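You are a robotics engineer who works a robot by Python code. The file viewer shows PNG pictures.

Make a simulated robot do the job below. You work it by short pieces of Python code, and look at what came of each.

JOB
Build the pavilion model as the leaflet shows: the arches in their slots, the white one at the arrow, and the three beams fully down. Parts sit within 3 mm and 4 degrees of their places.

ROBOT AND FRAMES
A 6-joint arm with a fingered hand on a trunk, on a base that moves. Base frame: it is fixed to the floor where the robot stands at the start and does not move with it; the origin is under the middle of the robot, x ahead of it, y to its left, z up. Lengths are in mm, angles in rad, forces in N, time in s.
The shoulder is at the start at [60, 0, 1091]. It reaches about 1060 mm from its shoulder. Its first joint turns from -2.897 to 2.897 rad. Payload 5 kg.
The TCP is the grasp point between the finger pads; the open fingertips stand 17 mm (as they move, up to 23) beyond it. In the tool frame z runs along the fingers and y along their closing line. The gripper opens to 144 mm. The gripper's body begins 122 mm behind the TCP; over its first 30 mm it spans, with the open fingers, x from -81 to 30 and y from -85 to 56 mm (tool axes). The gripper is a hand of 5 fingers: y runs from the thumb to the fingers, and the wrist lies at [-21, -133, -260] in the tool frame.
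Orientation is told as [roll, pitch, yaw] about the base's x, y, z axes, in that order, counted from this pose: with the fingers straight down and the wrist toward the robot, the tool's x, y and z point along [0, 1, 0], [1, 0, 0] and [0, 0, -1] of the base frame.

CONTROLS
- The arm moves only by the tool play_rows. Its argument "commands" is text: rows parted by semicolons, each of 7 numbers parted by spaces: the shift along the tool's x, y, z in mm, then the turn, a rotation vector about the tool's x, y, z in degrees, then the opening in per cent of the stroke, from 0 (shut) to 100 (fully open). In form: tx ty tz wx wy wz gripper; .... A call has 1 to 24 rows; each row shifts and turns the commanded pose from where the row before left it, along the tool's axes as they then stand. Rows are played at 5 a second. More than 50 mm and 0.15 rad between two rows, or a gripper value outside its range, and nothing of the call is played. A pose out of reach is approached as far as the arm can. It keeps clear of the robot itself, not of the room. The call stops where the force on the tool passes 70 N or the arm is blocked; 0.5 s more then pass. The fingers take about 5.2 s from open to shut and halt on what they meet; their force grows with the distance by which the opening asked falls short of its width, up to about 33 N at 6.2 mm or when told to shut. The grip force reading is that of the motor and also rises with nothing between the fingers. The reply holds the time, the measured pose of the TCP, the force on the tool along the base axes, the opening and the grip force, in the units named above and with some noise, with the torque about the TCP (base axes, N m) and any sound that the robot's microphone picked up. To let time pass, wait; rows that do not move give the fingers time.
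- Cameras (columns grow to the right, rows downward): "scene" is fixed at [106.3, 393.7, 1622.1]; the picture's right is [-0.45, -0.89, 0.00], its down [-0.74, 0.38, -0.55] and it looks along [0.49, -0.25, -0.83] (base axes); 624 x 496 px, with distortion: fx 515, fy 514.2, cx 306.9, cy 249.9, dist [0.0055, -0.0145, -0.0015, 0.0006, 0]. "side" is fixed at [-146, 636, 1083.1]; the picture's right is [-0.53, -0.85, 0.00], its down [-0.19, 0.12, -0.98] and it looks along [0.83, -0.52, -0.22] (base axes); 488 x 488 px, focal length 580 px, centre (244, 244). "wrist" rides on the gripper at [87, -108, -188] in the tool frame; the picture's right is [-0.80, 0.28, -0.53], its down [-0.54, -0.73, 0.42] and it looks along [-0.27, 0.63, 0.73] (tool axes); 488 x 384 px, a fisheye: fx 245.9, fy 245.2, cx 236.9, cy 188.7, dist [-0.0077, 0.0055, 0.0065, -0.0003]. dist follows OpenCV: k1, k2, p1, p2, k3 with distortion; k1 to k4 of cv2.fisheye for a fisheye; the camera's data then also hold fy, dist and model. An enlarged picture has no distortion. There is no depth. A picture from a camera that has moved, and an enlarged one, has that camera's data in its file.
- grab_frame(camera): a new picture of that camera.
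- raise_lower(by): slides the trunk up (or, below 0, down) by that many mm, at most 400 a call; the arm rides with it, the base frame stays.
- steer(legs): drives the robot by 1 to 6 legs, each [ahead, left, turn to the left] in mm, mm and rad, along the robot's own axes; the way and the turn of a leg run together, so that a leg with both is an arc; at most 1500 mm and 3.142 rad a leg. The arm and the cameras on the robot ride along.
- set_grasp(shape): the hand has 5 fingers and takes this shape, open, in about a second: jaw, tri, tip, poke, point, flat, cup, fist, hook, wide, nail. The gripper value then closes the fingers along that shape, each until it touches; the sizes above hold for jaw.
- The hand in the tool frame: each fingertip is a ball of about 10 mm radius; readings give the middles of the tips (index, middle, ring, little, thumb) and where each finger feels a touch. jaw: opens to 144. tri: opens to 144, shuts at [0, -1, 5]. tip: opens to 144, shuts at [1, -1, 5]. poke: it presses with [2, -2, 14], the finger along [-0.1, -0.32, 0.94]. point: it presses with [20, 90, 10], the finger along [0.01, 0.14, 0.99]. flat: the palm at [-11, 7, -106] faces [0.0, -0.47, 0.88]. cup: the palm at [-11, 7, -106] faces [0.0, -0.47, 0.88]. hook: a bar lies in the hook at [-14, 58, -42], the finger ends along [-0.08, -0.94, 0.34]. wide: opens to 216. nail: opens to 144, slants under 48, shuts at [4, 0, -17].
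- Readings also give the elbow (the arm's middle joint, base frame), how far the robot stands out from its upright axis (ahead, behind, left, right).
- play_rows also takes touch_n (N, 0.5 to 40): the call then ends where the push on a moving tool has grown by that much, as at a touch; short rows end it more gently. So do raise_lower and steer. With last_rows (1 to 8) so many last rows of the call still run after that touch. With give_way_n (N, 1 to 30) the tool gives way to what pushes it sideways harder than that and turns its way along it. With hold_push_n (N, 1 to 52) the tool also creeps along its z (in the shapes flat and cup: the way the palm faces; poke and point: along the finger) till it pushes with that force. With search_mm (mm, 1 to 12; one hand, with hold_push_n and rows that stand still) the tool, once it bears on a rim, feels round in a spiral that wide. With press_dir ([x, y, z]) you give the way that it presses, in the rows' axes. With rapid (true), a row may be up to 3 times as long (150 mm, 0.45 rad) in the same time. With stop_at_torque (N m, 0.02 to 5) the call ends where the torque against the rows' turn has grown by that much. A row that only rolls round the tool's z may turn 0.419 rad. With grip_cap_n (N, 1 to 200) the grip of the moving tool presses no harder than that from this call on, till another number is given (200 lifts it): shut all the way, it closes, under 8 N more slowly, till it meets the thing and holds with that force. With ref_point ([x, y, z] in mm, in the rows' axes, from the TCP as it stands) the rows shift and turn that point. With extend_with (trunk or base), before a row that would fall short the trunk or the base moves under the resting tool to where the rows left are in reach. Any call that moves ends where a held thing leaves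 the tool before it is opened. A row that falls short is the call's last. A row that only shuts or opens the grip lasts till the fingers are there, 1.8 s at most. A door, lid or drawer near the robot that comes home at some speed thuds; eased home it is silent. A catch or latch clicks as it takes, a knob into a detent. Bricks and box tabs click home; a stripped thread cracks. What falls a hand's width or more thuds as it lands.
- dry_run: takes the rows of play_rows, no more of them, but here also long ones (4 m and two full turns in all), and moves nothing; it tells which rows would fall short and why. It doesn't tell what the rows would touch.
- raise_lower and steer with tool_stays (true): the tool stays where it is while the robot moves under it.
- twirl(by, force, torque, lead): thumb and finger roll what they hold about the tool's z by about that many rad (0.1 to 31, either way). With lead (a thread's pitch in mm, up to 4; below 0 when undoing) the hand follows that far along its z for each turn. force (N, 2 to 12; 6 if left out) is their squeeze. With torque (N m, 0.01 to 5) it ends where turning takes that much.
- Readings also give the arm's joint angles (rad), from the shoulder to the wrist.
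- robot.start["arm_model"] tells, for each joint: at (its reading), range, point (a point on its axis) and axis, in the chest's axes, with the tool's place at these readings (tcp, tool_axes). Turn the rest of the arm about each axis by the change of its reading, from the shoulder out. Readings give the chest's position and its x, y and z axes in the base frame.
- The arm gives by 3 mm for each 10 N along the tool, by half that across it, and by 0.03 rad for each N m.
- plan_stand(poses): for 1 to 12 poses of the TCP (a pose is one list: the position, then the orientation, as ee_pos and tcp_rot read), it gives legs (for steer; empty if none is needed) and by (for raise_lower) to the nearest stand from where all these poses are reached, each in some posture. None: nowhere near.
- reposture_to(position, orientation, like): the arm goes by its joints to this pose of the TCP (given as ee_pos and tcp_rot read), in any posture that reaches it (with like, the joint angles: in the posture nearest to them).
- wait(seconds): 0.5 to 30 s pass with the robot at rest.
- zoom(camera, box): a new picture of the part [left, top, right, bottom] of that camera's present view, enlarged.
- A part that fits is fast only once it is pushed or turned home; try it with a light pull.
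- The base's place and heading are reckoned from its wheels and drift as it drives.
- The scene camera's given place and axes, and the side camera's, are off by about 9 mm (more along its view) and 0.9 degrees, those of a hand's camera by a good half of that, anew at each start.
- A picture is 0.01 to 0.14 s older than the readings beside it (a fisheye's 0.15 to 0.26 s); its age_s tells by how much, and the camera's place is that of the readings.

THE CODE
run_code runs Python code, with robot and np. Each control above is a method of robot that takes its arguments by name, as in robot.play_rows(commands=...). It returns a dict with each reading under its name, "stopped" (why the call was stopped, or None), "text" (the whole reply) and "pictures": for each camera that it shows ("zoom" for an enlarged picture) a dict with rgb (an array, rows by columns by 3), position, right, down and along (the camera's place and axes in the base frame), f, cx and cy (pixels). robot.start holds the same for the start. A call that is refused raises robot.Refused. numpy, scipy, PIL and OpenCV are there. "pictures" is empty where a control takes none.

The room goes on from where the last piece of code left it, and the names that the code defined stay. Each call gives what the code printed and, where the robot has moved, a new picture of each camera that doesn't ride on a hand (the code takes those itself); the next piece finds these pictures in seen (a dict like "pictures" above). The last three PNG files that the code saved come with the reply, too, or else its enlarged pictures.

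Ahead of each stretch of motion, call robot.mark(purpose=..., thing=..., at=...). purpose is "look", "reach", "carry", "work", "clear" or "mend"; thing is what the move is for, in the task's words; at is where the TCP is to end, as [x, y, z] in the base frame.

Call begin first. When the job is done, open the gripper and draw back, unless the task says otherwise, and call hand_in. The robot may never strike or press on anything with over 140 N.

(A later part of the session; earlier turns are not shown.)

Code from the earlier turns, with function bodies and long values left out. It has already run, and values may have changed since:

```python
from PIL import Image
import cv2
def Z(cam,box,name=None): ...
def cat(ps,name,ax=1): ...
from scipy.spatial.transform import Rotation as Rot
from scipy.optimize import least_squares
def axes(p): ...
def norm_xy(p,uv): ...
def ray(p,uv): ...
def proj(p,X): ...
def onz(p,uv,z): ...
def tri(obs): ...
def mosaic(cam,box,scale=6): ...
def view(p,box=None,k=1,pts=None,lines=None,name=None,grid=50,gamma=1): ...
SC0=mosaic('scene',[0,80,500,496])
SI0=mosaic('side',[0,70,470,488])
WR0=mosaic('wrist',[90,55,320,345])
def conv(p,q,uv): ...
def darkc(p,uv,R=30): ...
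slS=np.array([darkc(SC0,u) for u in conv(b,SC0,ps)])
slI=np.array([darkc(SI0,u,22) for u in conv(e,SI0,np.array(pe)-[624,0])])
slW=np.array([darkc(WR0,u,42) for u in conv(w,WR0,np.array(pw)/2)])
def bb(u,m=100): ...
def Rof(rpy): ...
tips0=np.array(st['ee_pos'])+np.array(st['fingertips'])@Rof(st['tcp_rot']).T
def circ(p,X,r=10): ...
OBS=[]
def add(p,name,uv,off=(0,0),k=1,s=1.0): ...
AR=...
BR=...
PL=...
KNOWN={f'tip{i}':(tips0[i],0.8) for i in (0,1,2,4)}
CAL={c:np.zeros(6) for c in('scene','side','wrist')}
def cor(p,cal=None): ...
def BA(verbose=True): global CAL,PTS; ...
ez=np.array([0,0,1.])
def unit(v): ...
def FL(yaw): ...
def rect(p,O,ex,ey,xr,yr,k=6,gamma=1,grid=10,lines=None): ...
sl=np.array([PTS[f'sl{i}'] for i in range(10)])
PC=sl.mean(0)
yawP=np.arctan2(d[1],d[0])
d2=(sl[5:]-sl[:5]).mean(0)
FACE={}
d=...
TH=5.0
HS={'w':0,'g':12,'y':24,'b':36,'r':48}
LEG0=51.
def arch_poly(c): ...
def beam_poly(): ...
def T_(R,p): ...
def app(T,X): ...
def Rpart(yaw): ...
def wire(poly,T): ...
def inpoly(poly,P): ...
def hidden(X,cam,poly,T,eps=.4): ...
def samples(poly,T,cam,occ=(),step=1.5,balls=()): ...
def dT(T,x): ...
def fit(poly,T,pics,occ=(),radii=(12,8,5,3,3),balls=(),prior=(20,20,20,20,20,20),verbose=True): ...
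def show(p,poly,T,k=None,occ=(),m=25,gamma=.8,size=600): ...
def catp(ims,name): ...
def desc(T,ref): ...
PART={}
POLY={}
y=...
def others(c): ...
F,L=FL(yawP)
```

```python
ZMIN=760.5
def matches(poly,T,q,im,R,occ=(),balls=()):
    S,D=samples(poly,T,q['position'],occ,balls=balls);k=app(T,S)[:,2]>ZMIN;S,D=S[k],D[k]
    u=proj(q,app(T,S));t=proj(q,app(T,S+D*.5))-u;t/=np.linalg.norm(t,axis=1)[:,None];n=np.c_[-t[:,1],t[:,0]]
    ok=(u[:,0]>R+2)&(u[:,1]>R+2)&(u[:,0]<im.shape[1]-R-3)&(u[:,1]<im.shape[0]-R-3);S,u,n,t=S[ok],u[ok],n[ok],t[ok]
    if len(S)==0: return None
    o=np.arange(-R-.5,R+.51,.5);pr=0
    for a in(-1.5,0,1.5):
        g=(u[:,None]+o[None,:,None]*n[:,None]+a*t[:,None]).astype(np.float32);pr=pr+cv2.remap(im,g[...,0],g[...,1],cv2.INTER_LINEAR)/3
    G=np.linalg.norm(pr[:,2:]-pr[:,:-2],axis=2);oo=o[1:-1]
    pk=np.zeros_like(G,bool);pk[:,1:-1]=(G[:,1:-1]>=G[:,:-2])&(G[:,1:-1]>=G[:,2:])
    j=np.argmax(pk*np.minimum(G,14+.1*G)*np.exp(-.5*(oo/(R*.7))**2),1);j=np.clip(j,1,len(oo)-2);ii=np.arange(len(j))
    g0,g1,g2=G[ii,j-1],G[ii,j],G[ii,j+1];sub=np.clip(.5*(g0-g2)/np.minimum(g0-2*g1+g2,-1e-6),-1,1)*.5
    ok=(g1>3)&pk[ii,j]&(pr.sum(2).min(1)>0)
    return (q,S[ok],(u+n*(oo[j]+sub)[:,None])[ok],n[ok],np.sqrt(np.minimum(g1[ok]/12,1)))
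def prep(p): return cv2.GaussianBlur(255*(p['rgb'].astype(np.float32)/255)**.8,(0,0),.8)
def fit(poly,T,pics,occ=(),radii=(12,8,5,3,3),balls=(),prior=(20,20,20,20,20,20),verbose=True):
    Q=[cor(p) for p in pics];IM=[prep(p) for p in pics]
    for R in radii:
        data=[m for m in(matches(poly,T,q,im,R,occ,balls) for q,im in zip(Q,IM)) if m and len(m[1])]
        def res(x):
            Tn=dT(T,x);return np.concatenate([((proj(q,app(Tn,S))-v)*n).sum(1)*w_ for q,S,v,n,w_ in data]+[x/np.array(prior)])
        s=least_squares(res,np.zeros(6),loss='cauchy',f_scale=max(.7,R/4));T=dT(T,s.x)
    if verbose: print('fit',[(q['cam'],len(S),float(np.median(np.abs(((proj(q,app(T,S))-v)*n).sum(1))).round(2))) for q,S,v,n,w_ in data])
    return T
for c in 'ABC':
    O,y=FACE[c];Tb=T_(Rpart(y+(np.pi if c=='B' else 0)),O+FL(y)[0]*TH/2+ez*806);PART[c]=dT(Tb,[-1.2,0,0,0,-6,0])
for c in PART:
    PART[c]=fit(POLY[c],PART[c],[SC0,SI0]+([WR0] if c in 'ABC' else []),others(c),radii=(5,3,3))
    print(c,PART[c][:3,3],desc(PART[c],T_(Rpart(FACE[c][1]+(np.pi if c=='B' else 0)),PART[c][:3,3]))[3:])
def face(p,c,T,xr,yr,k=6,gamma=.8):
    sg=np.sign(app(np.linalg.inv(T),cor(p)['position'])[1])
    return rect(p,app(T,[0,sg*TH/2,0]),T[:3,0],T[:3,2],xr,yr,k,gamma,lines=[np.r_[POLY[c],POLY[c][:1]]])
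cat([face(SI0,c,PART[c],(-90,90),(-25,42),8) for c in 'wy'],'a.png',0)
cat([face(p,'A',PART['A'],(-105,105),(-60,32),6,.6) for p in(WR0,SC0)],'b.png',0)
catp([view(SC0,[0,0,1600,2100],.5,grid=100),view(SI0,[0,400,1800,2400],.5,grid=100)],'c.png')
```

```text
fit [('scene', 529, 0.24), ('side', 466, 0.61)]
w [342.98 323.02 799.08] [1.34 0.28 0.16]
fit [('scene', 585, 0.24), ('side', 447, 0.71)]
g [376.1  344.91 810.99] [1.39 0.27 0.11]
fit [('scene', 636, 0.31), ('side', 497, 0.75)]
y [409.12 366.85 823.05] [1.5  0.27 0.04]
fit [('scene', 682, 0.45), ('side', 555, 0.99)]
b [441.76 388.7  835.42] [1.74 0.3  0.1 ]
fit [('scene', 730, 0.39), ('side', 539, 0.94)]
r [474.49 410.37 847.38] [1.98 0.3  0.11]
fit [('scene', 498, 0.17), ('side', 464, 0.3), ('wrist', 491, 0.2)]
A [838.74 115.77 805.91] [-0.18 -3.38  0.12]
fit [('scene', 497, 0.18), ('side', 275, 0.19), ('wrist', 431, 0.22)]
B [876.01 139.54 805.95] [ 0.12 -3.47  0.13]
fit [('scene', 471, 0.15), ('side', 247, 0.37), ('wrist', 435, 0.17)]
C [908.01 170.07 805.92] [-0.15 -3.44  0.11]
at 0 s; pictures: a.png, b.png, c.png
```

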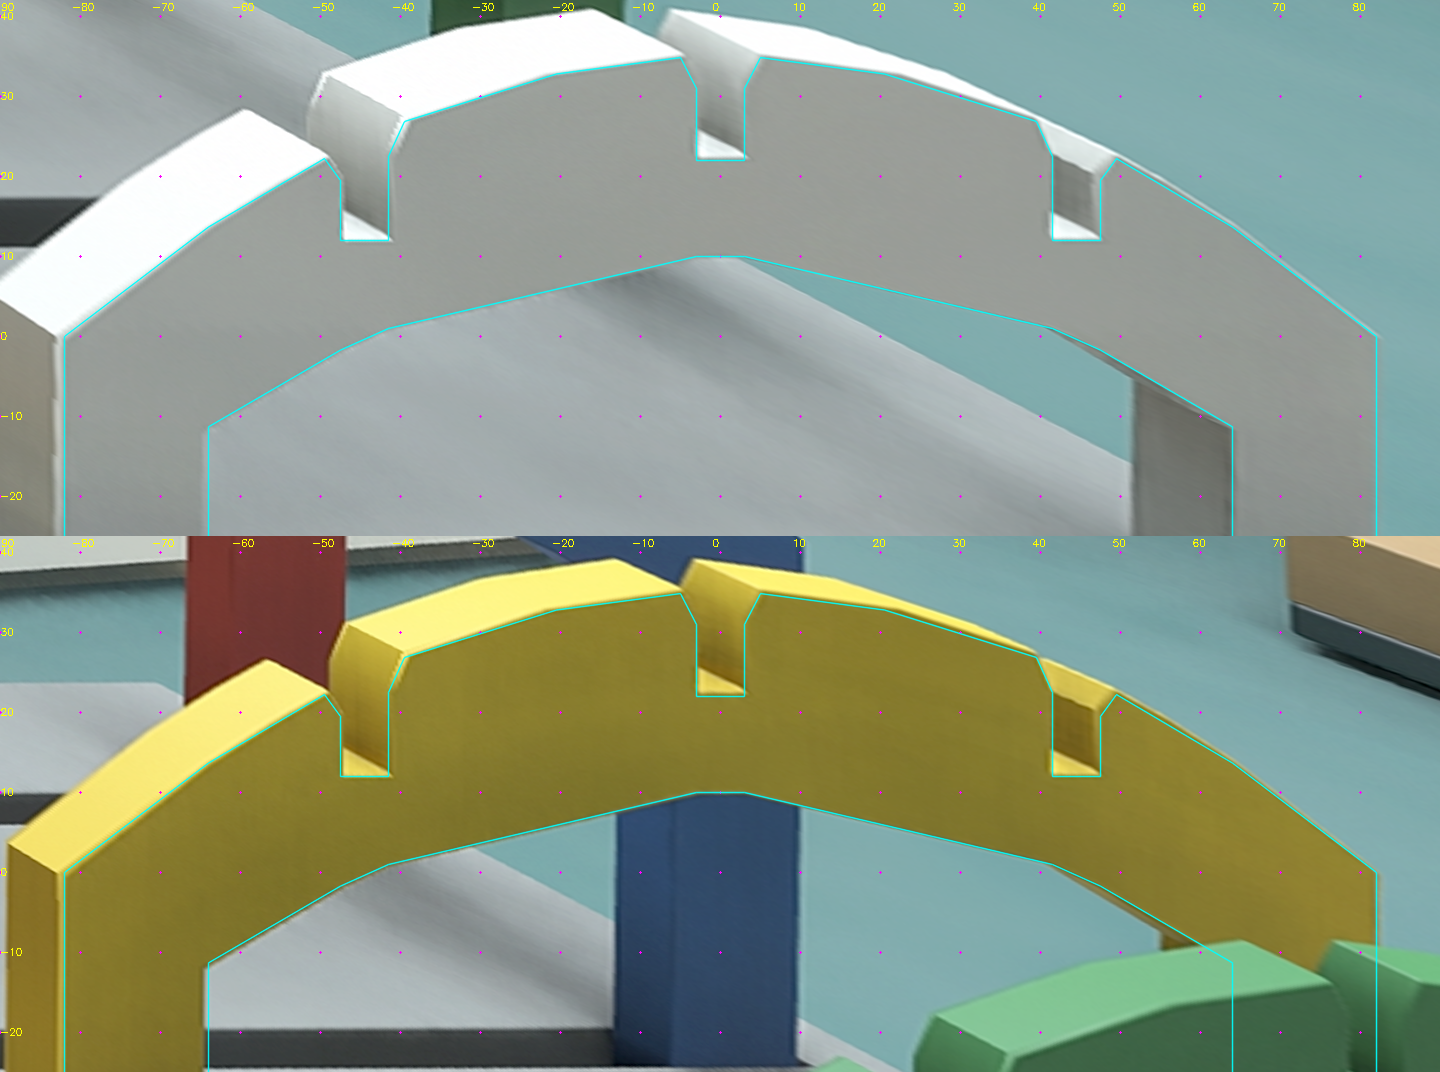

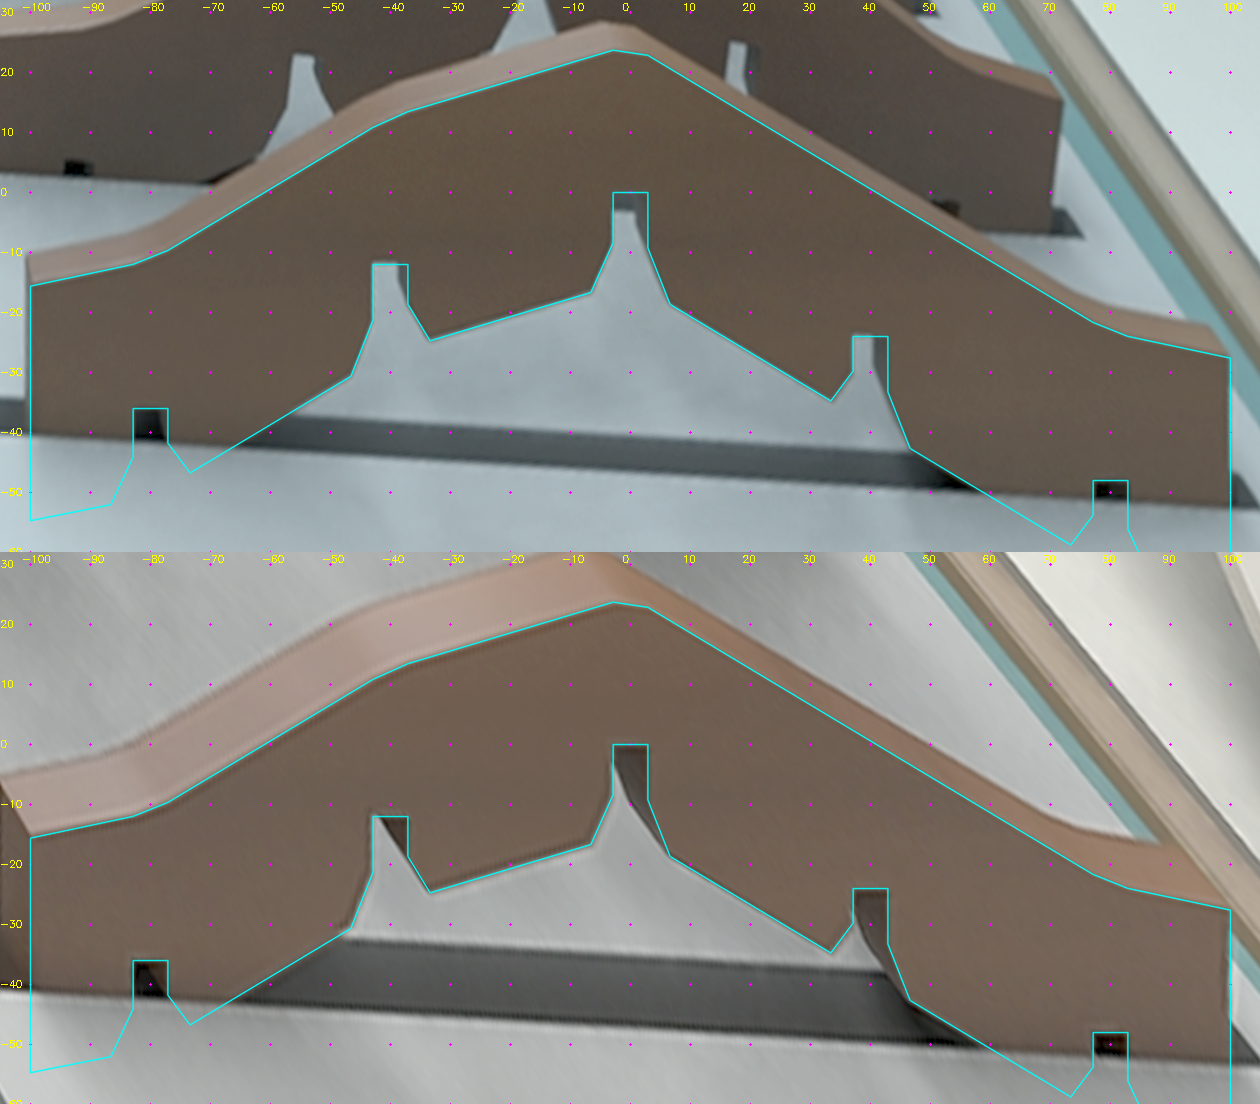

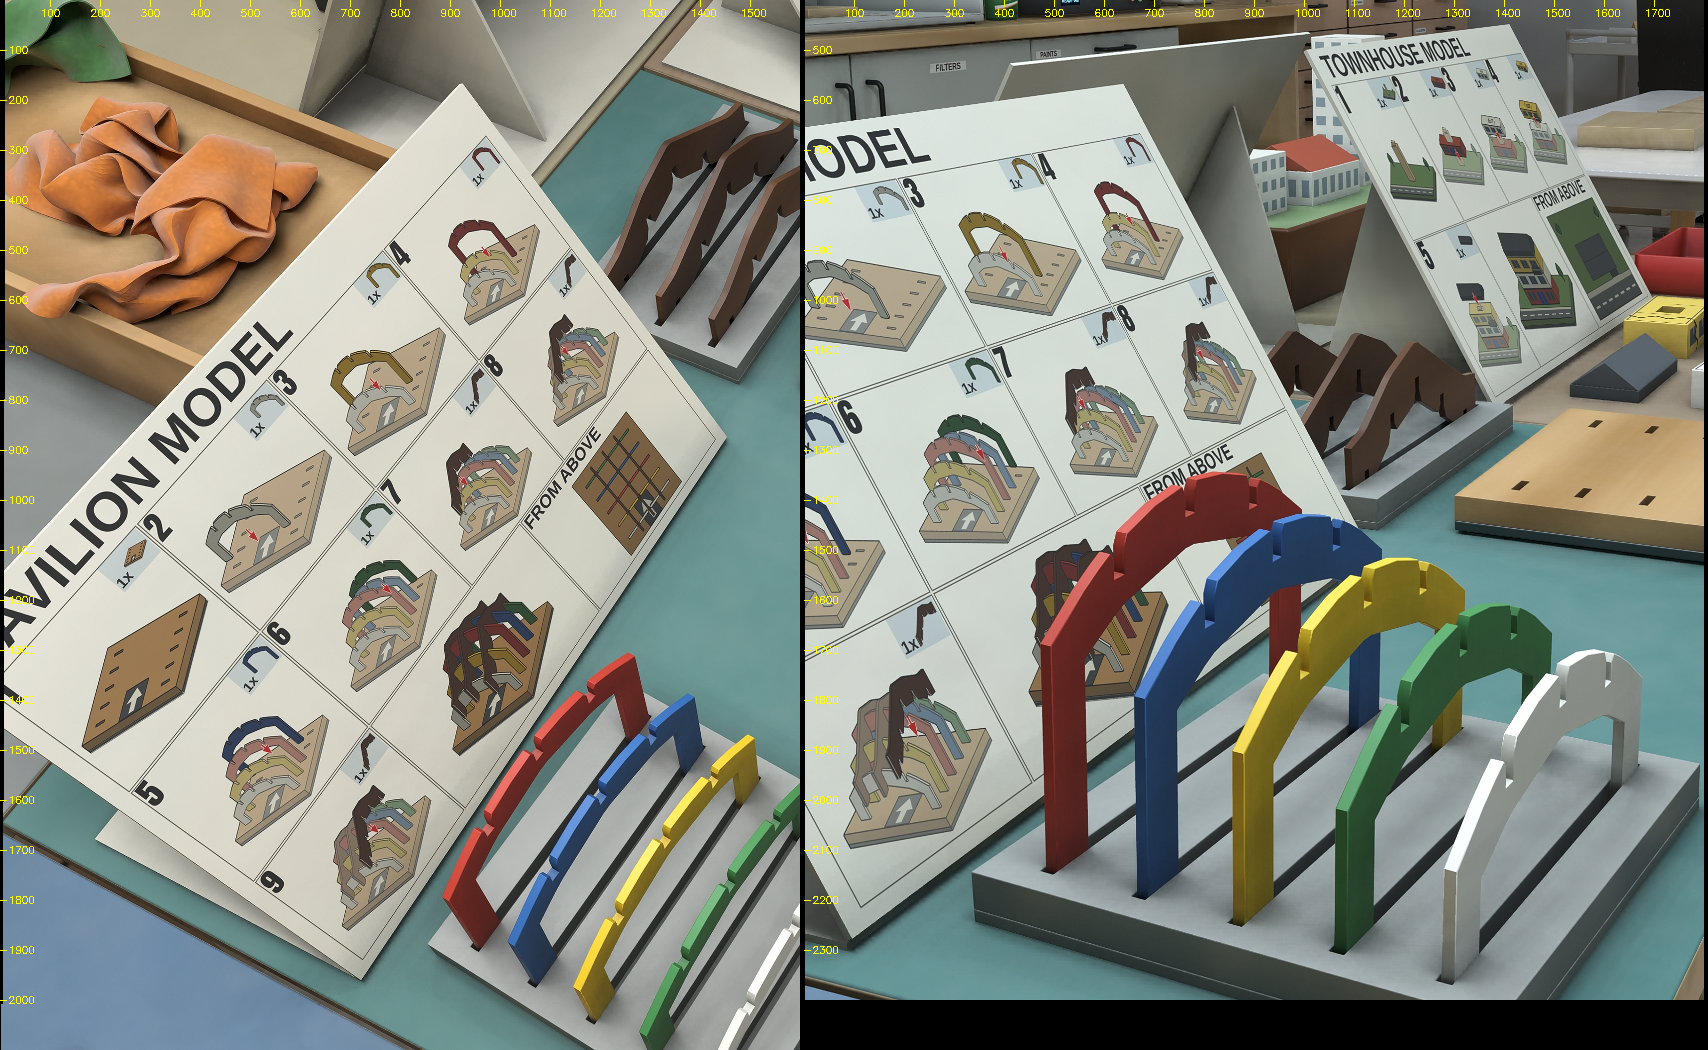

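```python
F,L=FL(yawP)
def PF(X): X=np.array(X)-PC*[1,1,0];return np.stack([X@F,X@L,X[...,2]],-1)
print('leaflet TR',PF(tri([(cor(SC0),(922,168)),(cor(SI0),(638,570))])[0]),'bottom',PF(onz(cor(SC0),[(724,1958),(1452,876)],746)))
print('town leaflet BL',PF(onz(cor(SC0),[(1150+935/1.6,170+158/1.6)],744)))
for c in PART: print(c,PF(PART[c][:3,3]))
def Ttool(p,yaw,pitch=0,roll=0): return T_(Rof([roll,pitch,yaw]),p)
def row(Ta,Tb,g):
    d=np.linalg.inv(Ta)@Tb;return ' '.join(f'{v:.3f}' for v in [*d[:3,3],*np.degrees(Rot.from_matrix(d[:3,:3]).as_rotvec()),g])
def rows(T0,Ts,gs):
    gs=np.broadcast_to(gs,len(Ts));return '; '.join(row(a,b,g) for a,b,g in zip([T0]+list(Ts[:-1]),Ts,gs))
def Tm(r): return T_(Rof(r['tcp_rot']),r['ee_pos'])
CUR=Tm(robot.start)
def dry(Ts): r=robot.dry_run(commands=rows(CUR,Ts,100));print(r['text']);return r
r=dry([Ttool(PART['w'][:3,3]+ez*25,.587),Ttool(PART['r'][:3,3]+ez*25,.587),Ttool(PART['r'][:3,3]+ez*140,.587),Ttool(PC-80*F+ez*65,yawP),Ttool(PC+80*F+ez*75,yawP)])
print(r)
for c in 'ABC':
    for y in(yawP,): dry([Ttool(PART[c][:3,3]+ez*100,y),Ttool(PART[c][:3,3]+ez*15,y)])
for y in(yawP-np.pi/2,yawP+np.pi/2): dry([Ttool(PC+ez*200,yawP),Ttool(PC+ez*200,y),Ttool(PC+ez*115+L*44,y),Ttool(PC+ez*115-L*44,y)])
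```

```text
leaflet TR [ 287.81  164.1  1004.72] bottom [[137.02 583.7  746.  ]
 [136.94 165.62 746.  ]]
town leaflet BL [[ 183.27 -147.98  744.  ]]
w [-82.58 472.4  799.08]
g [-43.   469.31 810.99]
y [ -3.47 466.32 823.05]
b [ 35.71 463.49 835.42]
r [ 74.85 460.46 847.38]
A [181.06   4.19 805.91]
B [225.07   0.02 805.95]
C [269.08   4.44 805.92]
would fall short: row 1, 2 (row 1: joint 3 at its end (1 is at the shoulder); short by 313.0 mm and 0.401 rad; another posture of the arm reaches the last pose; with extend_with the robot looks for a place from which the rows are in reach)
fingertips at the last pose, as now bent (base frame): [[821.0, 106.0, 834.0], [837.0, 87.0, 833.0], [852.0, 70.0, 839.0], [863.0, 50.0, 865.0], [697.0, -2.0, 836.0]]
{'stopped': None, 'text': 'would fall short: row 1, 2 (row 1: joint 3 at its end (1 is at the shoulder); short by 313.0 mm and 0.401 rad; another posture of the arm reaches the last pose; with extend_with the robot looks for a place from which the rows are in reach)\nfingertips at the last pose, as now bent (base frame): [[821.0, 106.0, 834.0], [837.0, 87.0, 833.0], [852.0, 70.0, 839.0], [863.0, 50.0, 865.0], [697.0, -2.0, 836.0]]', 'would fall short': 'row 1, 2 (row 1: joint 3 at its end (1 is at the shoulder); short by 313.0 mm and 0.401 rad; another posture of the arm reaches the last pose; with extend_with the robot looks for a place from which the rows are in reach)', 'fingertips at the last pose, as now bent (base frame)': [[821.0, 106.0, 834.0], [837.0, 87.0, 833.0], [852.0, 70.0, 839.0], [863.0, 50.0, 865.0], [697.0, -2.0, 836.0]], 'pictures': {}}
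every row is in reach
fingertips at the last pose, as now bent (base frame): [[898.0, 172.0, 817.0], [914.0, 153.0, 816.0], [929.0, 135.0, 822.0], [940.0, 116.0, 848.0], [774.0, 64.0, 819.0]]
every row is in reach
fingertips at the last pose, as now bent (base frame): [[935.0, 195.0, 817.0], [951.0, 176.0, 816.0], [966.0, 159.0, 822.0], [978.0, 140.0, 848.0], [811.0, 88.0, 819.0]]
every row is in reach
fingertips at the last pose, as now bent (base frame): [[967.0, 226.0, 817.0], [983.0, 207.0, 816.0], [998.0, 189.0, 822.0], [1010.0, 170.0, 848.0], [843.0, 118.0, 819.0]]
every row is in reach
fingertips at the last pose, as now bent (base frame): [[783.0, -93.0, 874.0], [764.0, -109.0, 873.0], [747.0, -124.0, 879.0], [728.0, -135.0, 905.0], [675.0, 31.0, 876.0]]
would fall short: row 2, 3, 4 (row 2: joint 6 at its end (1 is at the shoulder); short by 3.0 mm and 0.157 rad; no clear posture reaches the last pose from here; it does with the base 100.0 mm ahead and 0.0 to the left; it does with the tool turned by [-0.035, -0.262, 0.0] rad about the base axes; with extend_with the robot looks for a place from which the rows are in reach)
fingertips at the last pose, as now bent (base frame): [[670.0, 24.0, 874.0], [689.0, 40.0, 873.0], [706.0, 55.0, 879.0], [725.0, 66.0, 905.0], [778.0, -100.0, 876.0]]
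at 0 s; pictures: scene, side
```

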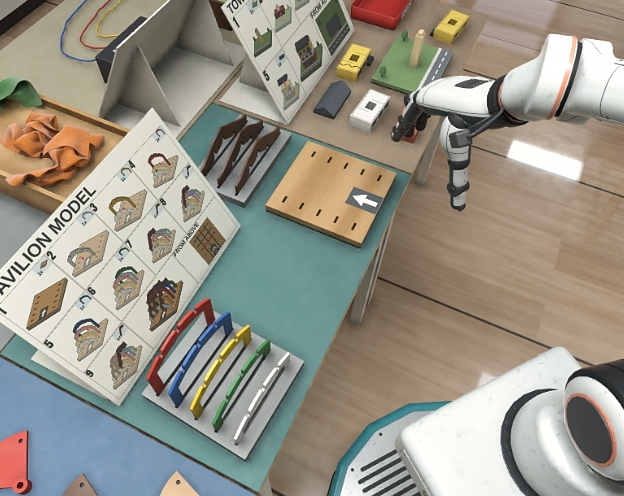

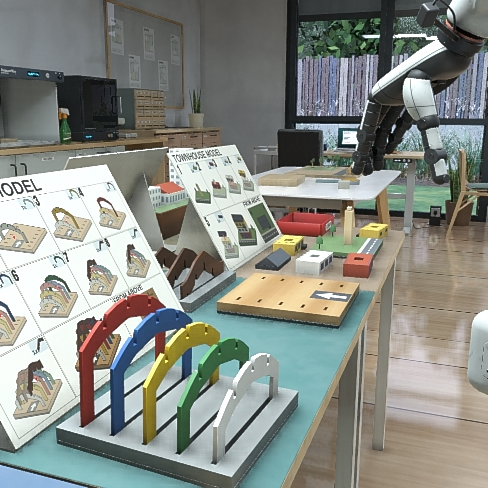

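```python
AM=robot.start['arm_model'];Q0=np.array(AM['at']);RNG=np.array(AM['range']);JP=np.array(AM['point']);JA=np.array(AM['axis']);JI=[0,1,3,4,5,6]
TT0=T_(np.array(AM['tool_axes']).T,AM['tcp'])
def fk(q,pts=False):
    T=np.eye(4);P=[]
    for i in JI:
        P.append(app(T,JP[i]));R=Rot.from_rotvec(unit(JA[i])*(q[i]-Q0[i])).as_matrix();T=T@T_(R,JP[i]-R@JP[i])
    return (T@TT0,np.array(P)) if pts else T@TT0
def ik(T,q):
    def res(x):
        qq=np.zeros(7);qq[JI]=x;d=np.linalg.inv(T)@fk(qq);return np.r_[d[:3,3],300*Rot.from_matrix(d[:3,:3]).as_rotvec()]
    s=least_squares(res,q[JI],method='lm');qq=np.zeros(7);qq[JI]=s.x;return qq,np.linalg.norm(s.fun)
def interp(A,B,s):
    return T_(A[:3,:3]@Rot.from_rotvec(s*Rot.from_matrix(A[:3,:3].T@B[:3,:3]).as_rotvec()).as_matrix(),A[:3,3]*(1-s)+B[:3,3]*s)
KEY=[('w hi',Ttool(PART['w'][:3,3]+ez*110,.587)),('w',Ttool(PART['w'][:3,3]+ez*28,.587)),('r',Ttool(PART['r'][:3,3]+ez*28,.587)),('mid',Ttool(PC-60*F+250*L+ez*130,.62)),('slot w',Ttool(PC-80*F+ez*65,yawP)),('C',Ttool(PART['C'][:3,3]+ez*15,yawP)),('hi',Ttool(PC+ez*200,yawP)),('-90',Ttool(PC+ez*115+L*44,yawP-np.pi/2)),('-90r',Ttool(PC+ez*115-L*44,yawP-np.pi/2)),('hi',Ttool(PC+ez*200,yawP)),('+90hi',Ttool(PC+ez*170,yawP+np.pi/2)),('+90',Ttool(PC+ez*122,yawP+np.pi/2))]
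def test(f,l,hd,dz=0,verbose=True):
    C=T_(Rot.from_euler('z',hd).as_matrix(),PC*[1,1,0]+f*F+l*L+ez*(1091+dz));Ci=np.linalg.inv(C);q=Q0.copy();T=C@TT0;out=[]
    for n,K in KEY:
        for s in np.linspace(0,1,6)[1:]: q,e_=ik(Ci@interp(T,K,s),q)
        T=K;out.append(q)
        if verbose: print(f'{n:7s}',q[JI],round(e_,1),'margin',np.min(np.minimum(q-RNG[:,0],RNG[:,1]-q)[JI]).round(2))
print(PF([0,0,0]),'table edge',PF(onz(cor(SC0),[(1860,1850),(1635,2318),(2432,660),(2255,1028)],741.6)))
for a in [(-552,428,0,0),(-552,428,0,80),(-600,250,0,50),(-560,150,0,50),(-520,100,0,50)]:
    print(a);test(*a)
```

```text
[-551.67  428.44    0.  ] table edge [[-138.73  414.3   741.6 ]
 [-138.73  556.26  741.6 ]
 [-138.71  -84.17  741.6 ]
 [-138.68   96.84  741.6 ]]
(-552, 428, 0, 0)
w hi    [-0.9  -0.13  2.54 -1.09  0.25  1.21] 0.0 margin 0.03
w       [-0.9   0.12  2.57 -2.36  0.29  2.48] 0.0 margin -0.0
r       [-0.79  0.32  2.1  -0.97  0.18  1.04] 0.0 margin 0.47
mid     [-0.2   0.04  2.4   1.13  0.31 -1.62] 0.0 margin 0.17
slot w  [ 0.29  0.53  1.92  0.93  0.68 -2.05] 0.0 margin 0.65
C       [-0.1   1.32  0.5   0.21  0.95 -1.05] 0.0 margin 0.46
hi      [ 0.17  0.43  1.68  0.52  0.84 -1.55] 0.0 margin 0.89
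-90     [-0.25  0.48  1.83 -1.15  0.9   1.58] 0.0 margin 0.74
-90r    [-0.1   0.58  1.67 -1.1   0.84  1.42] 0.0 margin 0.9
hi      [ 0.17  0.43  1.68  0.52  0.84 -1.55] 0.0 margin 0.89
+90hi   [ 0.12  1.09  0.64 -0.44  2.38 -3.22] 0.0 margin -0.22
+90     [ 0.12  1.12  0.7  -0.35  2.24 -3.16] 0.0 margin -0.16
(-552, 428, 0, 80)
w hi    [-0.9   0.11  2.57 -2.34  0.28  2.46] 0.0 margin -0.0
w       [-0.9   0.4   2.53 -2.84  0.53  2.87] 0.0 margin 0.02
r       [-0.79  0.49  2.1  -2.22  0.17  2.3 ] 0.0 margin 0.47
mid     [-0.2   0.26  2.41 -4.31  0.33  3.78] 0.0 margin -1.45
slot w  [ 0.29  0.7   1.89 -5.12  0.62  3.99] 0.0 margin -2.25
C       [-0.1   1.49  0.38 -6.04  0.9   5.22] 0.0 margin -3.18
hi      [ 0.17  0.54  1.73 -5.57  0.71  4.58] 0.0 margin -2.71
-90     [-0.25  0.63  1.83 -7.55  0.8   8.08] 0.0 margin -5.08
-90r    [-0.1   0.72  1.67 -7.5   0.75  7.92] 0.0 margin -4.92
hi      [ 0.18  0.54  1.73 -8.35 -0.71  8.09] 0.0 margin -5.48
+90hi   [ 0.12  1.16  0.71 -8.22 -2.17  7.8 ] 0.0 margin -5.36
+90     [ 0.12  1.22  0.71 -8.28 -2.08  7.72] 0.0 margin -5.42
(-600, 250, 0, 50)
w hi    [-1.3   0.28  2.2  -1.38  0.49  1.71] 0.0 margin 0.36
w       [-1.3   0.48  2.19 -1.82  0.47  2.19] 0.0 margin 0.37
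r       [-1.11  0.62  1.77 -1.16  0.41  1.36] 0.0 margin 0.8
mid     [-0.72  0.2   2.38 -2.53  0.12  2.56] 0.0 margin 0.18
slot w  [-0.06  0.47  2.21 -4.57  0.42  3.83] 0.0 margin -1.7
C       [-0.34  1.2   0.85 -6.03  0.59  5.52] 0.0 margin -3.17
hi      [-0.15  0.32  1.98 -5.54  0.46  4.93] 0.0 margin -2.68
-90     [-0.59  0.58  1.82 -7.44  1.06  8.11] 0.0 margin -5.11
-90r    [-0.43  0.61  1.77 -7.46  0.97  8.03] 0.0 margin -5.03
hi      [-0.15  0.32  1.98 -5.54  0.46  4.93] 0.0 margin -2.68
+90hi   [-0.12  0.84  1.21 -6.29  1.78  3.46] 0.0 margin -3.43
+90     [-0.12  0.9   1.22 -6.25  1.69  3.45] 0.0 margin -3.39
(-560, 150, 0, 50)
w hi    [-1.53  0.36  2.08 -1.28  0.67  1.69] 0.0 margin 0.49
w       [-1.53  0.55  2.07 -1.54  0.6   2.03] 0.0 margin 0.5
r       [-1.3   0.66  1.7  -1.16  0.56  1.42] 0.0 margin 0.87
mid     [-1.02  0.16  2.44 -1.88  0.28  2.08] 0.0 margin 0.13
slot w  [-0.24  0.34  2.46 -4.03  0.41  3.44] 0.0 margin -1.16
C       [-0.46  0.98  1.26 -5.94  0.33  5.63] 0.0 margin -3.08
hi      [-0.32  0.13  2.23 -5.47  0.3   5.06] 0.0 margin -2.61
-90     [-0.79  0.51  1.95 -3.65 -1.13  5.72] 0.0 margin -2.72
-90r    [-0.61  0.5   1.96 -3.76 -1.03  5.6 ] 0.0 margin -2.6
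hi      [-0.32  0.13  2.22 -2.17 -0.3   2.07] 0.0 margin 0.34
+90hi   [-0.23  0.62  1.59 -2.09 -1.54  1.31] 0.0 margin 0.78
+90     [-0.23  0.69  1.6  -2.1  -1.45  1.22] 0.0 margin 0.76
(-520, 100, 0, 50)
w hi    [-1.66  0.4   2.02 -1.24  0.77  1.71] 0.0 margin 0.54
w       [-1.66  0.58  2.02 -1.43  0.68  1.99] 0.0 margin 0.55
r       [-1.41  0.66  1.7  -1.17  0.64  1.48] 0.0 margin 0.87
mid     [-1.21  0.13  2.48 -1.74  0.4   2.04] 0.0 margin 0.09
slot w  [-0.35  0.25  2.62 -3.76  0.46  3.24] 0.0 margin -0.9
C       [-0.53  0.86  1.48 -5.85  0.2   5.65] 0.0 margin -2.99
hi      [-0.42  0.    2.38 -5.48  0.22  5.18] 0.0 margin -2.62
-90     [-0.91  0.45  2.05 -3.6  -1.16  5.83] 0.0 margin -2.83
-90r    [-0.72  0.42  2.09 -3.74 -1.05  5.71] 0.0 margin -2.71
hi      [-0.42  0.    2.38 -5.48  0.22  5.18] 0.0 margin -2.62
+90hi   [-0.28  0.48  1.81 -6.05  1.42  3.58] 0.0 margin -3.18
+90     [-0.28  0.57  1.82 -5.99  1.33  3.55] 0.0 margin -3.13
at 0 s; pictures: none, as the robot has not moved
```

```python
def score(f,l,dz,keys=KEY):
    C=T_(np.eye(3),PC*[1,1,0]+f*F+l*L+ez*(1091+dz));Ci=np.linalg.inv(C);q=Q0.copy();T=C@TT0;m=[]
    for n,K in keys:
        for s in (.33,.66,1): q,e_=ik(Ci@interp(T,K,s),q)
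        T=K;m.append(min(np.min(np.minimum(q-RNG[:,0],RNG[:,1]-q)[JI]),q[5]-.15)-(e_>1))
    return round(min(m),2),keys[int(np.argmin(m))][0]
import time;t0=time.time()
for f in(-560,-530,-500):
    for l in(380,330,280):
        print(f,l,[(dz,)+score(f,l,dz) for dz in(-50,-100,-150)],round(time.time()-t0))
```

```text
-560 380 [(-50, np.float64(-0.13), '+90hi'), (-100, np.float64(-0.21), '+90hi'), (-150, np.float64(-0.48), '+90hi')] 1
-560 330 [(-50, np.float64(-0.01), '+90hi'), (-100, np.float64(-0.05), '+90hi'), (-150, np.float64(-0.13), '+90hi')] 1
-560 280 [(-50, np.float64(0.08), 'mid'), (-100, np.float64(0.06), '+90hi'), (-150, np.float64(0.01), '+90hi')] 2
-530 380 [(-50, np.float64(-0.13), '+90hi'), (-100, np.float64(-0.2), '+90hi'), (-150, np.float64(-0.32), '+90hi')] 3
-530 330 [(-50, np.float64(-0.03), '+90hi'), (-100, np.float64(-0.07), '+90hi'), (-150, np.float64(-0.13), '+90hi')] 3
-530 280 [(-50, np.float64(0.04), 'mid'), (-100, np.float64(0.03), '+90hi'), (-150, np.float64(-0.01), '+90hi')] 4
-500 380 [(-50, np.float64(-0.15), '+90hi'), (-100, np.float64(-0.2), '+90hi'), (-150, np.float64(-0.3), '+90hi')] 5
-500 330 [(-50, np.float64(-0.05), '+90hi'), (-100, np.float64(-0.09), '+90hi'), (-150, np.float64(-0.15), '+90hi')] 5
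-500 280 [(-50, np.float64(-0.04), 'mid'), (-100, np.float64(0.01), '+90hi'), (-150, np.float64(-0.03), '+90hi')] 6
at 0 s; pictures: none, as the robot has not moved
```

```python
for f in(-620,-590,-560,-530):
    for l in(230,180,130,80):
        print(f,l,[(dz,)+tuple(map(str,score(f,l,dz))) for dz in(-50,-100,-150,-200)])
test(-552,428,0,-150)
```

```text
-620 230 [(-50, '0.12', 'mid'), (-100, '0.19', '+90hi'), (-150, '0.15', '+90hi'), (-200, '0.07', '+90hi')]
-620 180 [(-50, '0.16', 'slot w'), (-100, '0.23', 'slot w'), (-150, '0.26', '+90hi'), (-200, '0.22', '+90hi')]
-620 130 [(-50, '0.07', 'slot w'), (-100, '0.15', 'slot w'), (-150, '0.28', 'slot w'), (-200, '0.34', '+90hi')]
-620 80 [(-50, '-0.02', 'slot w'), (-100, '0.08', 'slot w'), (-150, '0.23', 'slot w'), (-200, '0.35', 'slot w')]
-590 230 [(-50, '0.11', 'mid'), (-100, '0.17', '+90hi'), (-150, '0.14', '+90hi'), (-200, '0.09', '+90hi')]
-590 180 [(-50, '0.18', 'slot w'), (-100, '0.25', 'slot w'), (-150, '0.25', '+90hi'), (-200, '0.22', '+90hi')]
-590 130 [(-50, '0.08', 'slot w'), (-100, '0.16', 'slot w'), (-150, '0.24', 'slot w'), (-200, '0.31', 'slot w')]
-590 80 [(-50, '-2.7', '-90'), (-100, '0.08', 'slot w'), (-150, '0.21', 'slot w'), (-200, '0.27', 'slot w')]
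-560 230 [(-50, '0.11', 'mid'), (-100, '0.15', '+90hi'), (-150, '0.12', '+90hi'), (-200, '0.08', '+90hi')]
-560 180 [(-50, '0.14', 'slot w'), (-100, '0.17', 'slot w'), (-150, '0.22', 'slot w'), (-200, '0.2', '+90hi')]
-560 130 [(-50, '0.08', 'slot w'), (-100, '0.11', 'slot w'), (-150, '0.16', 'slot w'), (-200, '0.23', 'slot w')]
-560 80 [(-50, '-0.0', 'slot w'), (-100, '0.07', 'slot w'), (-150, '0.13', 'slot w'), (-200, '0.2', 'slot w')]
-530 230 [(-50, '0.05', 'mid'), (-100, '0.11', 'mid'), (-150, '0.1', '+90hi'), (-200, '0.06', '+90hi')]
-530 180 [(-50, '0.07', 'slot w'), (-100, '0.1', 'slot w'), (-150, '0.15', 'slot w'), (-200, '0.18', '+90hi')]
-530 130 [(-50, '-0.0', 'slot w'), (-100, '0.03', 'slot w'), (-150, '0.09', 'slot w'), (-200, '0.16', 'slot w')]
-530 80 [(-50, '-2.75', '-90'), (-100, '-0.01', 'slot w'), (-150, '0.05', 'slot w'), (-200, '0.13', 'slot w')]
w hi    [-0.9  -0.39  2.34 -0.51  0.7   0.35] 0.0 margin 0.23
w       [-0.9  -0.28  2.47 -0.63  0.44  0.63] 0.0 margin 0.1
r       [-0.79  0.08  1.97 -0.41  0.54  0.27] 0.0 margin 0.59
mid     [-0.2  -0.22  2.24  0.3   0.67 -0.92] 0.0 margin 0.33
slot w  [ 0.29  0.28  1.84  0.54  0.9  -1.7 ] 0.0 margin 0.72
C       [-0.1   1.28  0.21  0.    1.31 -1.  ] 3.3 margin 0.17
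hi      [ 0.17  1.67 -1.05 -0.6   2.66 -1.61] 0.0 margin -1.08
-90     [-0.25  1.92 -1.29 -2.26  3.14 -0.9 ] 1.1 margin -1.32
-90r    [-0.1   1.85 -1.13 -1.65  2.59 -0.4 ] 0.0 margin -1.17
hi      [ 0.17  1.67 -1.05 -0.6   2.66 -1.61] 0.0 margin -1.08
+90hi   [ 0.12  1.01  0.42 -1.05  3.14 -3.74] 17.2 margin -0.74
+90     [ 0.12  1.11  0.35 -1.05  3.14 -3.76] 3.9 margin -0.75
at 0 s; pictures: none, as the robot has not moved
```

```python
test(-600,160,0,-160)
B=PC*[1,1,0]-600*F+160*L;print(B)
th=np.linspace(0,2*np.pi,60)
ims=[]
for cam in('scene','wrist'):
    p=robot.grab_frame(camera=cam)['pictures'][cam];p['cam']=cam
    ims.append(view(p,None,1.6,lines=[proj(cor(p),c+np.c_[319*np.cos(th),319*np.sin(th),0*th+z]) for c,z in((B,0),(B,250),(0*B,250))],grid=0))
catp(ims,'a.png')
```

```text
w hi    [-1.45  0.11  1.82 -0.91  1.01  0.94] 0.0 margin 0.75
w       [-1.45  0.2   1.93 -0.99  0.83  1.16] 0.0 margin 0.64
r       [-1.25  0.46  1.45 -0.79  0.91  0.72] 0.0 margin 1.12
mid     [-0.96 -0.15  2.14 -0.56  0.65  0.44] 0.0 margin 0.42
slot w  [-0.26 -0.09  2.26  0.47  0.5  -1.  ] 0.0 margin 0.31
C       [-0.46  0.86  0.93 -0.04  0.84 -0.52] 0.0 margin 0.89
hi      [-0.33 -0.01  1.82  0.08  0.85 -0.72] 0.0 margin 0.74
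-90     [-0.76  0.3   1.67 -1.13  1.58  1.42] 0.0 margin 0.9
-90r    [-0.6   0.29  1.67 -1.11  1.45  1.35] 0.0 margin 0.89
hi      [-0.33 -0.01  1.82  0.08  0.85 -0.72] 0.0 margin 0.74
+90hi   [-0.24  0.55  1.16 -0.13  2.1  -2.71] 0.0 margin 0.29
+90     [-0.24  0.56  1.26 -0.06  1.97 -2.7 ] 0.0 margin 0.3
[ 126.88 -241.44    0.  ]
at 0 s; pictures: a.png
```

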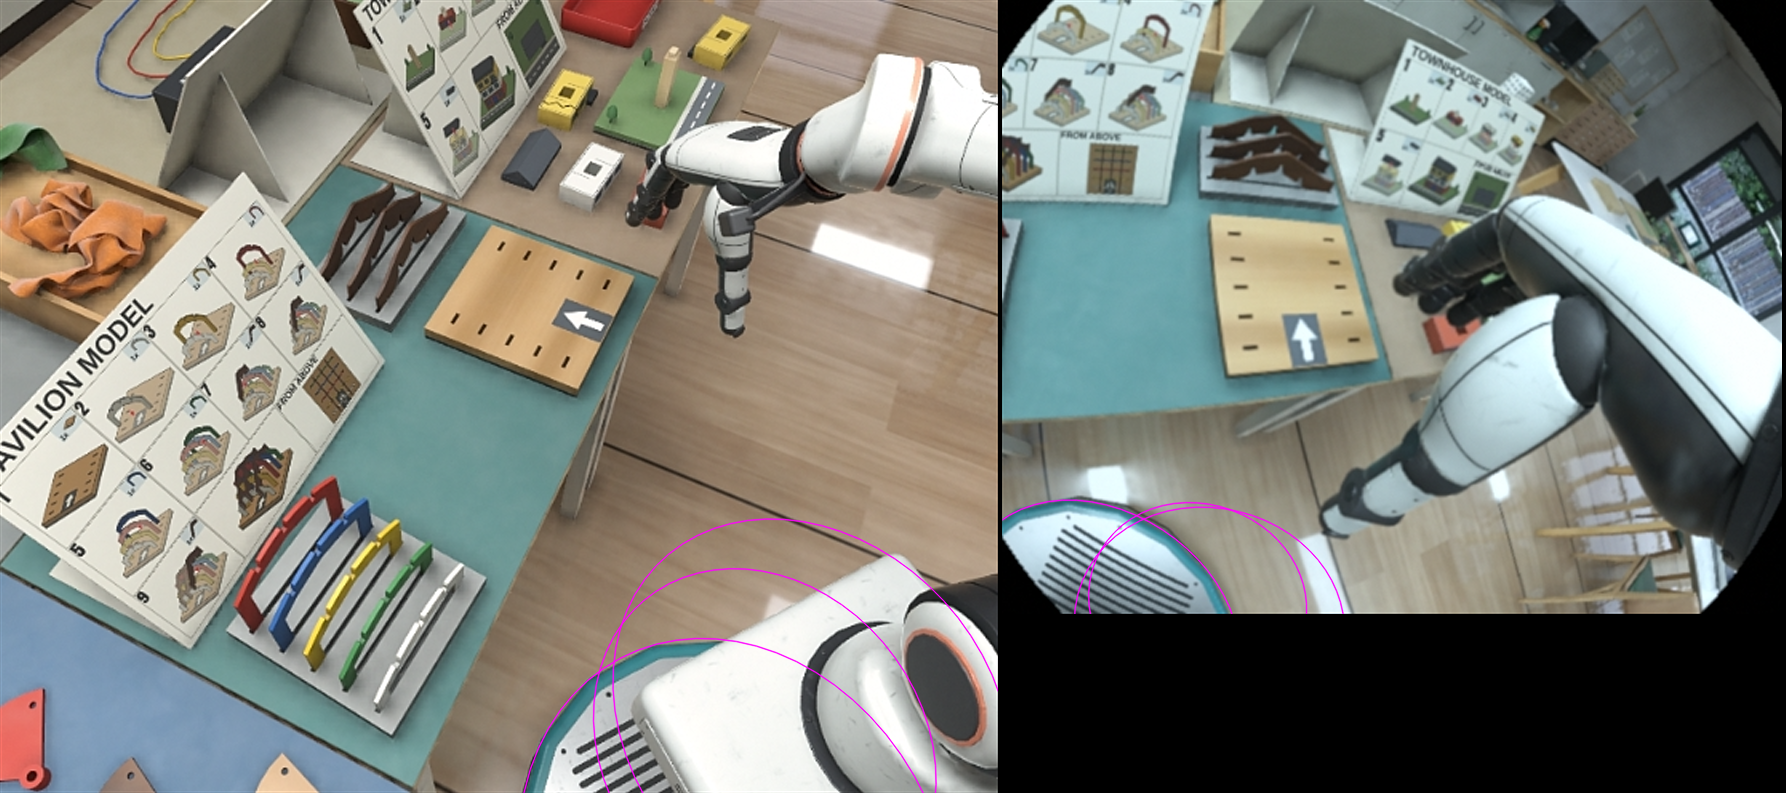

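```python
C=T_(np.eye(3),B+ez*931);q,e_=ik(np.linalg.inv(C)@CUR,Q0);print(q,e_)
assert np.min(np.minimum(q-RNG[:,0],RNG[:,1]-q)[JI])>.2
robot.mark(purpose='reach',thing='white arch',at=(PART['w'][:3,3]+ez*28).tolist())
r=robot.raise_lower(by=-160,tool_stays=True);print(r['stopped'],r['ee_pos'],r['tcp_rot'])
r=robot.steer(legs=[[127,-241,0]],tool_stays=True);print(r['text'])
if not r['stopped']:
    r=robot.set_grasp(shape='tri');print(r['text'])
```

```text
[-0.73 -0.58  0.    2.21 -0.83  1.25  0.52] 2.5460711981924607e-13
None [507.4, -55.2, 1005.6] [-0.004, 0.0, 0.0]
t: 5.1
ee_pos: [506.2, -54.9, 1005.1]
tcp_rot: [-0.002, 0.0, 0.0]
wrist_force: [0.1, 0.5, -0.2]
wrist_torque: [-0.04, 0.01, 0.01]
gripper_width: 143.7
gripper_force: 0.1
shape: jaw
fingertips: [[8.4, 80.6, 5.0], [-15.5, 82.0, 6.2], [-38.9, 83.1, -0.2], [-60.5, 80.8, -26.5], [0.0, -83.7, 2.8]]
joint angles: [0.044, -0.492, 0.0, 2.149, -0.227, 0.983, -0.319]
elbow: [-38.0, -55.7, 1260.1]
trunk travel left (down, up): [-341.0, 249.0]
robot x, y, heading: [35.1, -63.7, -0.001]
stands out: [580.0, 319.0, 319.0, 319.0]
chest position: [34.0, -63.9, 931.3]
chest axes: [[1.0, 0.0008, 0.0], [-0.0008, 1.0, -0.0005], [0.0, 0.0005, 1.0]]
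cut short: leg 1
t: 6.0
ee_pos: [506.2, -54.9, 1005.4]
tcp_rot: [-0.004, 0.0, 0.0]
wrist_force: [0.5, -0.5, 0.3]
wrist_torque: [0.03, 0.0, -0.02]
gripper_width: 142.2
gripper_force: 0.1
shape: tri
fingertips: [[12.3, 81.0, 4.3], [-12.4, 81.8, 6.0], [-35.9, -11.4, -71.5], [-52.1, -11.7, -79.9], [0.0, -83.7, 2.8]]
joint angles: [0.044, -0.492, 0.0, 2.147, -0.229, 0.983, -0.318]
elbow: [-40.4, -56.4, 1262.3]
trunk travel left (down, up): [-341.0, 249.0]
robot x, y, heading: [35.0, -63.5, -0.001]
stands out: [580.0, 319.0, 319.0, 319.0]
chest position: [34.0, -63.9, 931.3]
chest axes: [[1.0, 0.0008, -0.0001], [-0.0008, 1.0, -0.0004], [0.0001, 0.0004, 1.0]]
at 6 s; pictures: scene, side
```

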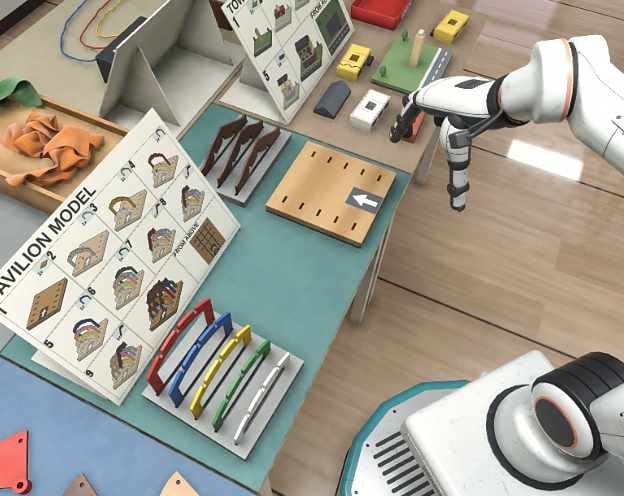

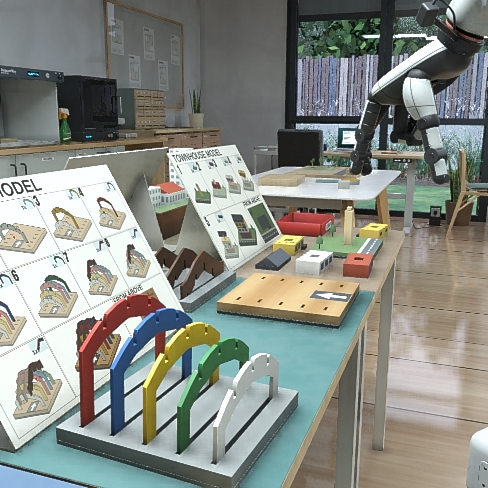

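```python
r=robot.steer(legs=[[93,-177,0]]);print(r['text'])
```

```text
t: 7.7
ee_pos: [600.8, -232.1, 1005.3]
tcp_rot: [0.0, 0.0, 0.004]
wrist_force: [0.2, -0.8, 0.6]
wrist_torque: [-0.05, 0.0, 0.01]
gripper_width: 142.2
gripper_force: 0.0
shape: tri
fingertips: [[13.2, 80.8, 5.0], [-12.4, 81.8, 6.0], [-35.3, -10.3, -78.7], [-52.4, -11.1, -87.4], [0.0, -83.7, 2.8]]
joint angles: [0.044, -0.492, 0.0, 2.147, -0.225, 0.983, -0.321]
elbow: [54.2, -242.1, 1260.8]
trunk travel left (down, up): [-341.0, 249.0]
robot x, y, heading: [125.0, -243.6, 0.003]
stands out: [580.0, 319.0, 319.0, 319.0]
chest position: [126.4, -243.9, 932.1]
chest axes: [[1.0, 0.0032, 0.0001], [-0.0032, 1.0, -0.0007], [-0.0001, 0.0007, 1.0]]
at 8 s; pictures: scene, side
```

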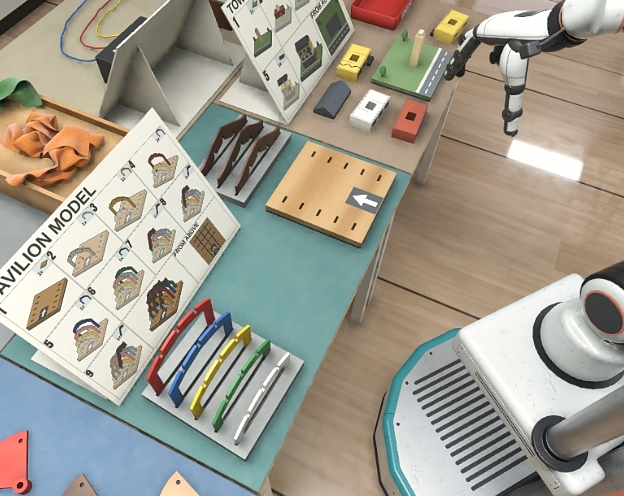

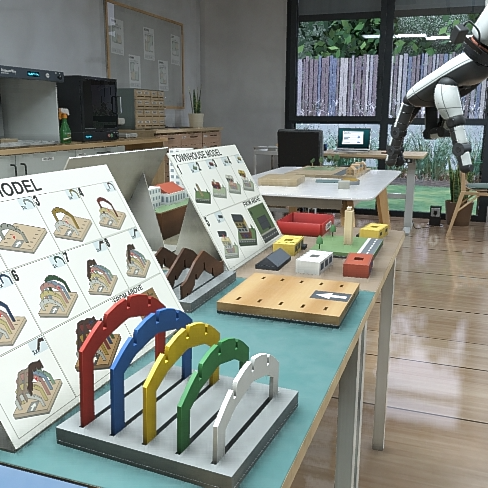

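```python
LAST=r
def wbox(cam,X,m=8):
    p=robot.grab_frame(camera=cam)['pictures'][cam];p['cam']=cam
    if cam=='wrist': p=wfix(p)
    u=proj(cor(p),X);H,W_=p['rgb'].shape[:2]
    return [max(0,u[:,0].min()-m),max(0,u[:,1].min()-m),min(W_,u[:,0].max()+m),min(H,u[:,1].max()+m)]
WO=np.eye(4)  # world = WO @ odometry
def wfix(p,W=None):
    W=WO if W is None else W;q=dict(p);q['position']=app(W,p['position'])
    for k in('right','down','along'): q[k]=W[:3,:3]@p[k]
    return q
def shot(cam,X,m=8): return mosaic(cam,wbox(cam,X,m))
W1=shot('wrist',sl,12)
u=proj(cor(W1),sl);uu=np.array([darkc(W1,x,40) for x in u]);print(uu-u)
Tt=Tm(r)
def Wof(x,c): R=Rot.from_rotvec(np.array(x[3:])/1000).as_matrix();return T_(R,c-R@c+x[:3])
s=least_squares(lambda x:np.r_[(proj(cor(wfix(W1,Wof(x,Tt[:3,3]))),sl)-uu).ravel()/.4,x[3:]/[3,3,20]],np.zeros(6));print(s.x,np.abs(s.fun).max())
tips=app(Tt,r['fingertips'])[[0,1,4]]
S1=shot('scene',tips,14);I1=shot('side',tips,14)
catp([view(p,None,1.2,circ(cor(p),tips)) for p in(S1,I1)],'a.png');view(W1,None,1,uu,name='b.png')
```

```text
[[-1.01 -6.93]
 [-0.57 -6.61]
 [-0.06 -6.06]
 [ 0.34 -5.7 ]
 [ 0.94 -5.36]
 [-1.14 -5.89]
 [-0.8  -5.67]
 [-0.53 -5.26]
 [-1.   -4.86]
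 [-1.03 -4.61]]
[ 0.28 -1.21 -1.29  2.41  5.53 -1.27] 2.031919671792366
at 8 s; pictures: a.png, b.png
```

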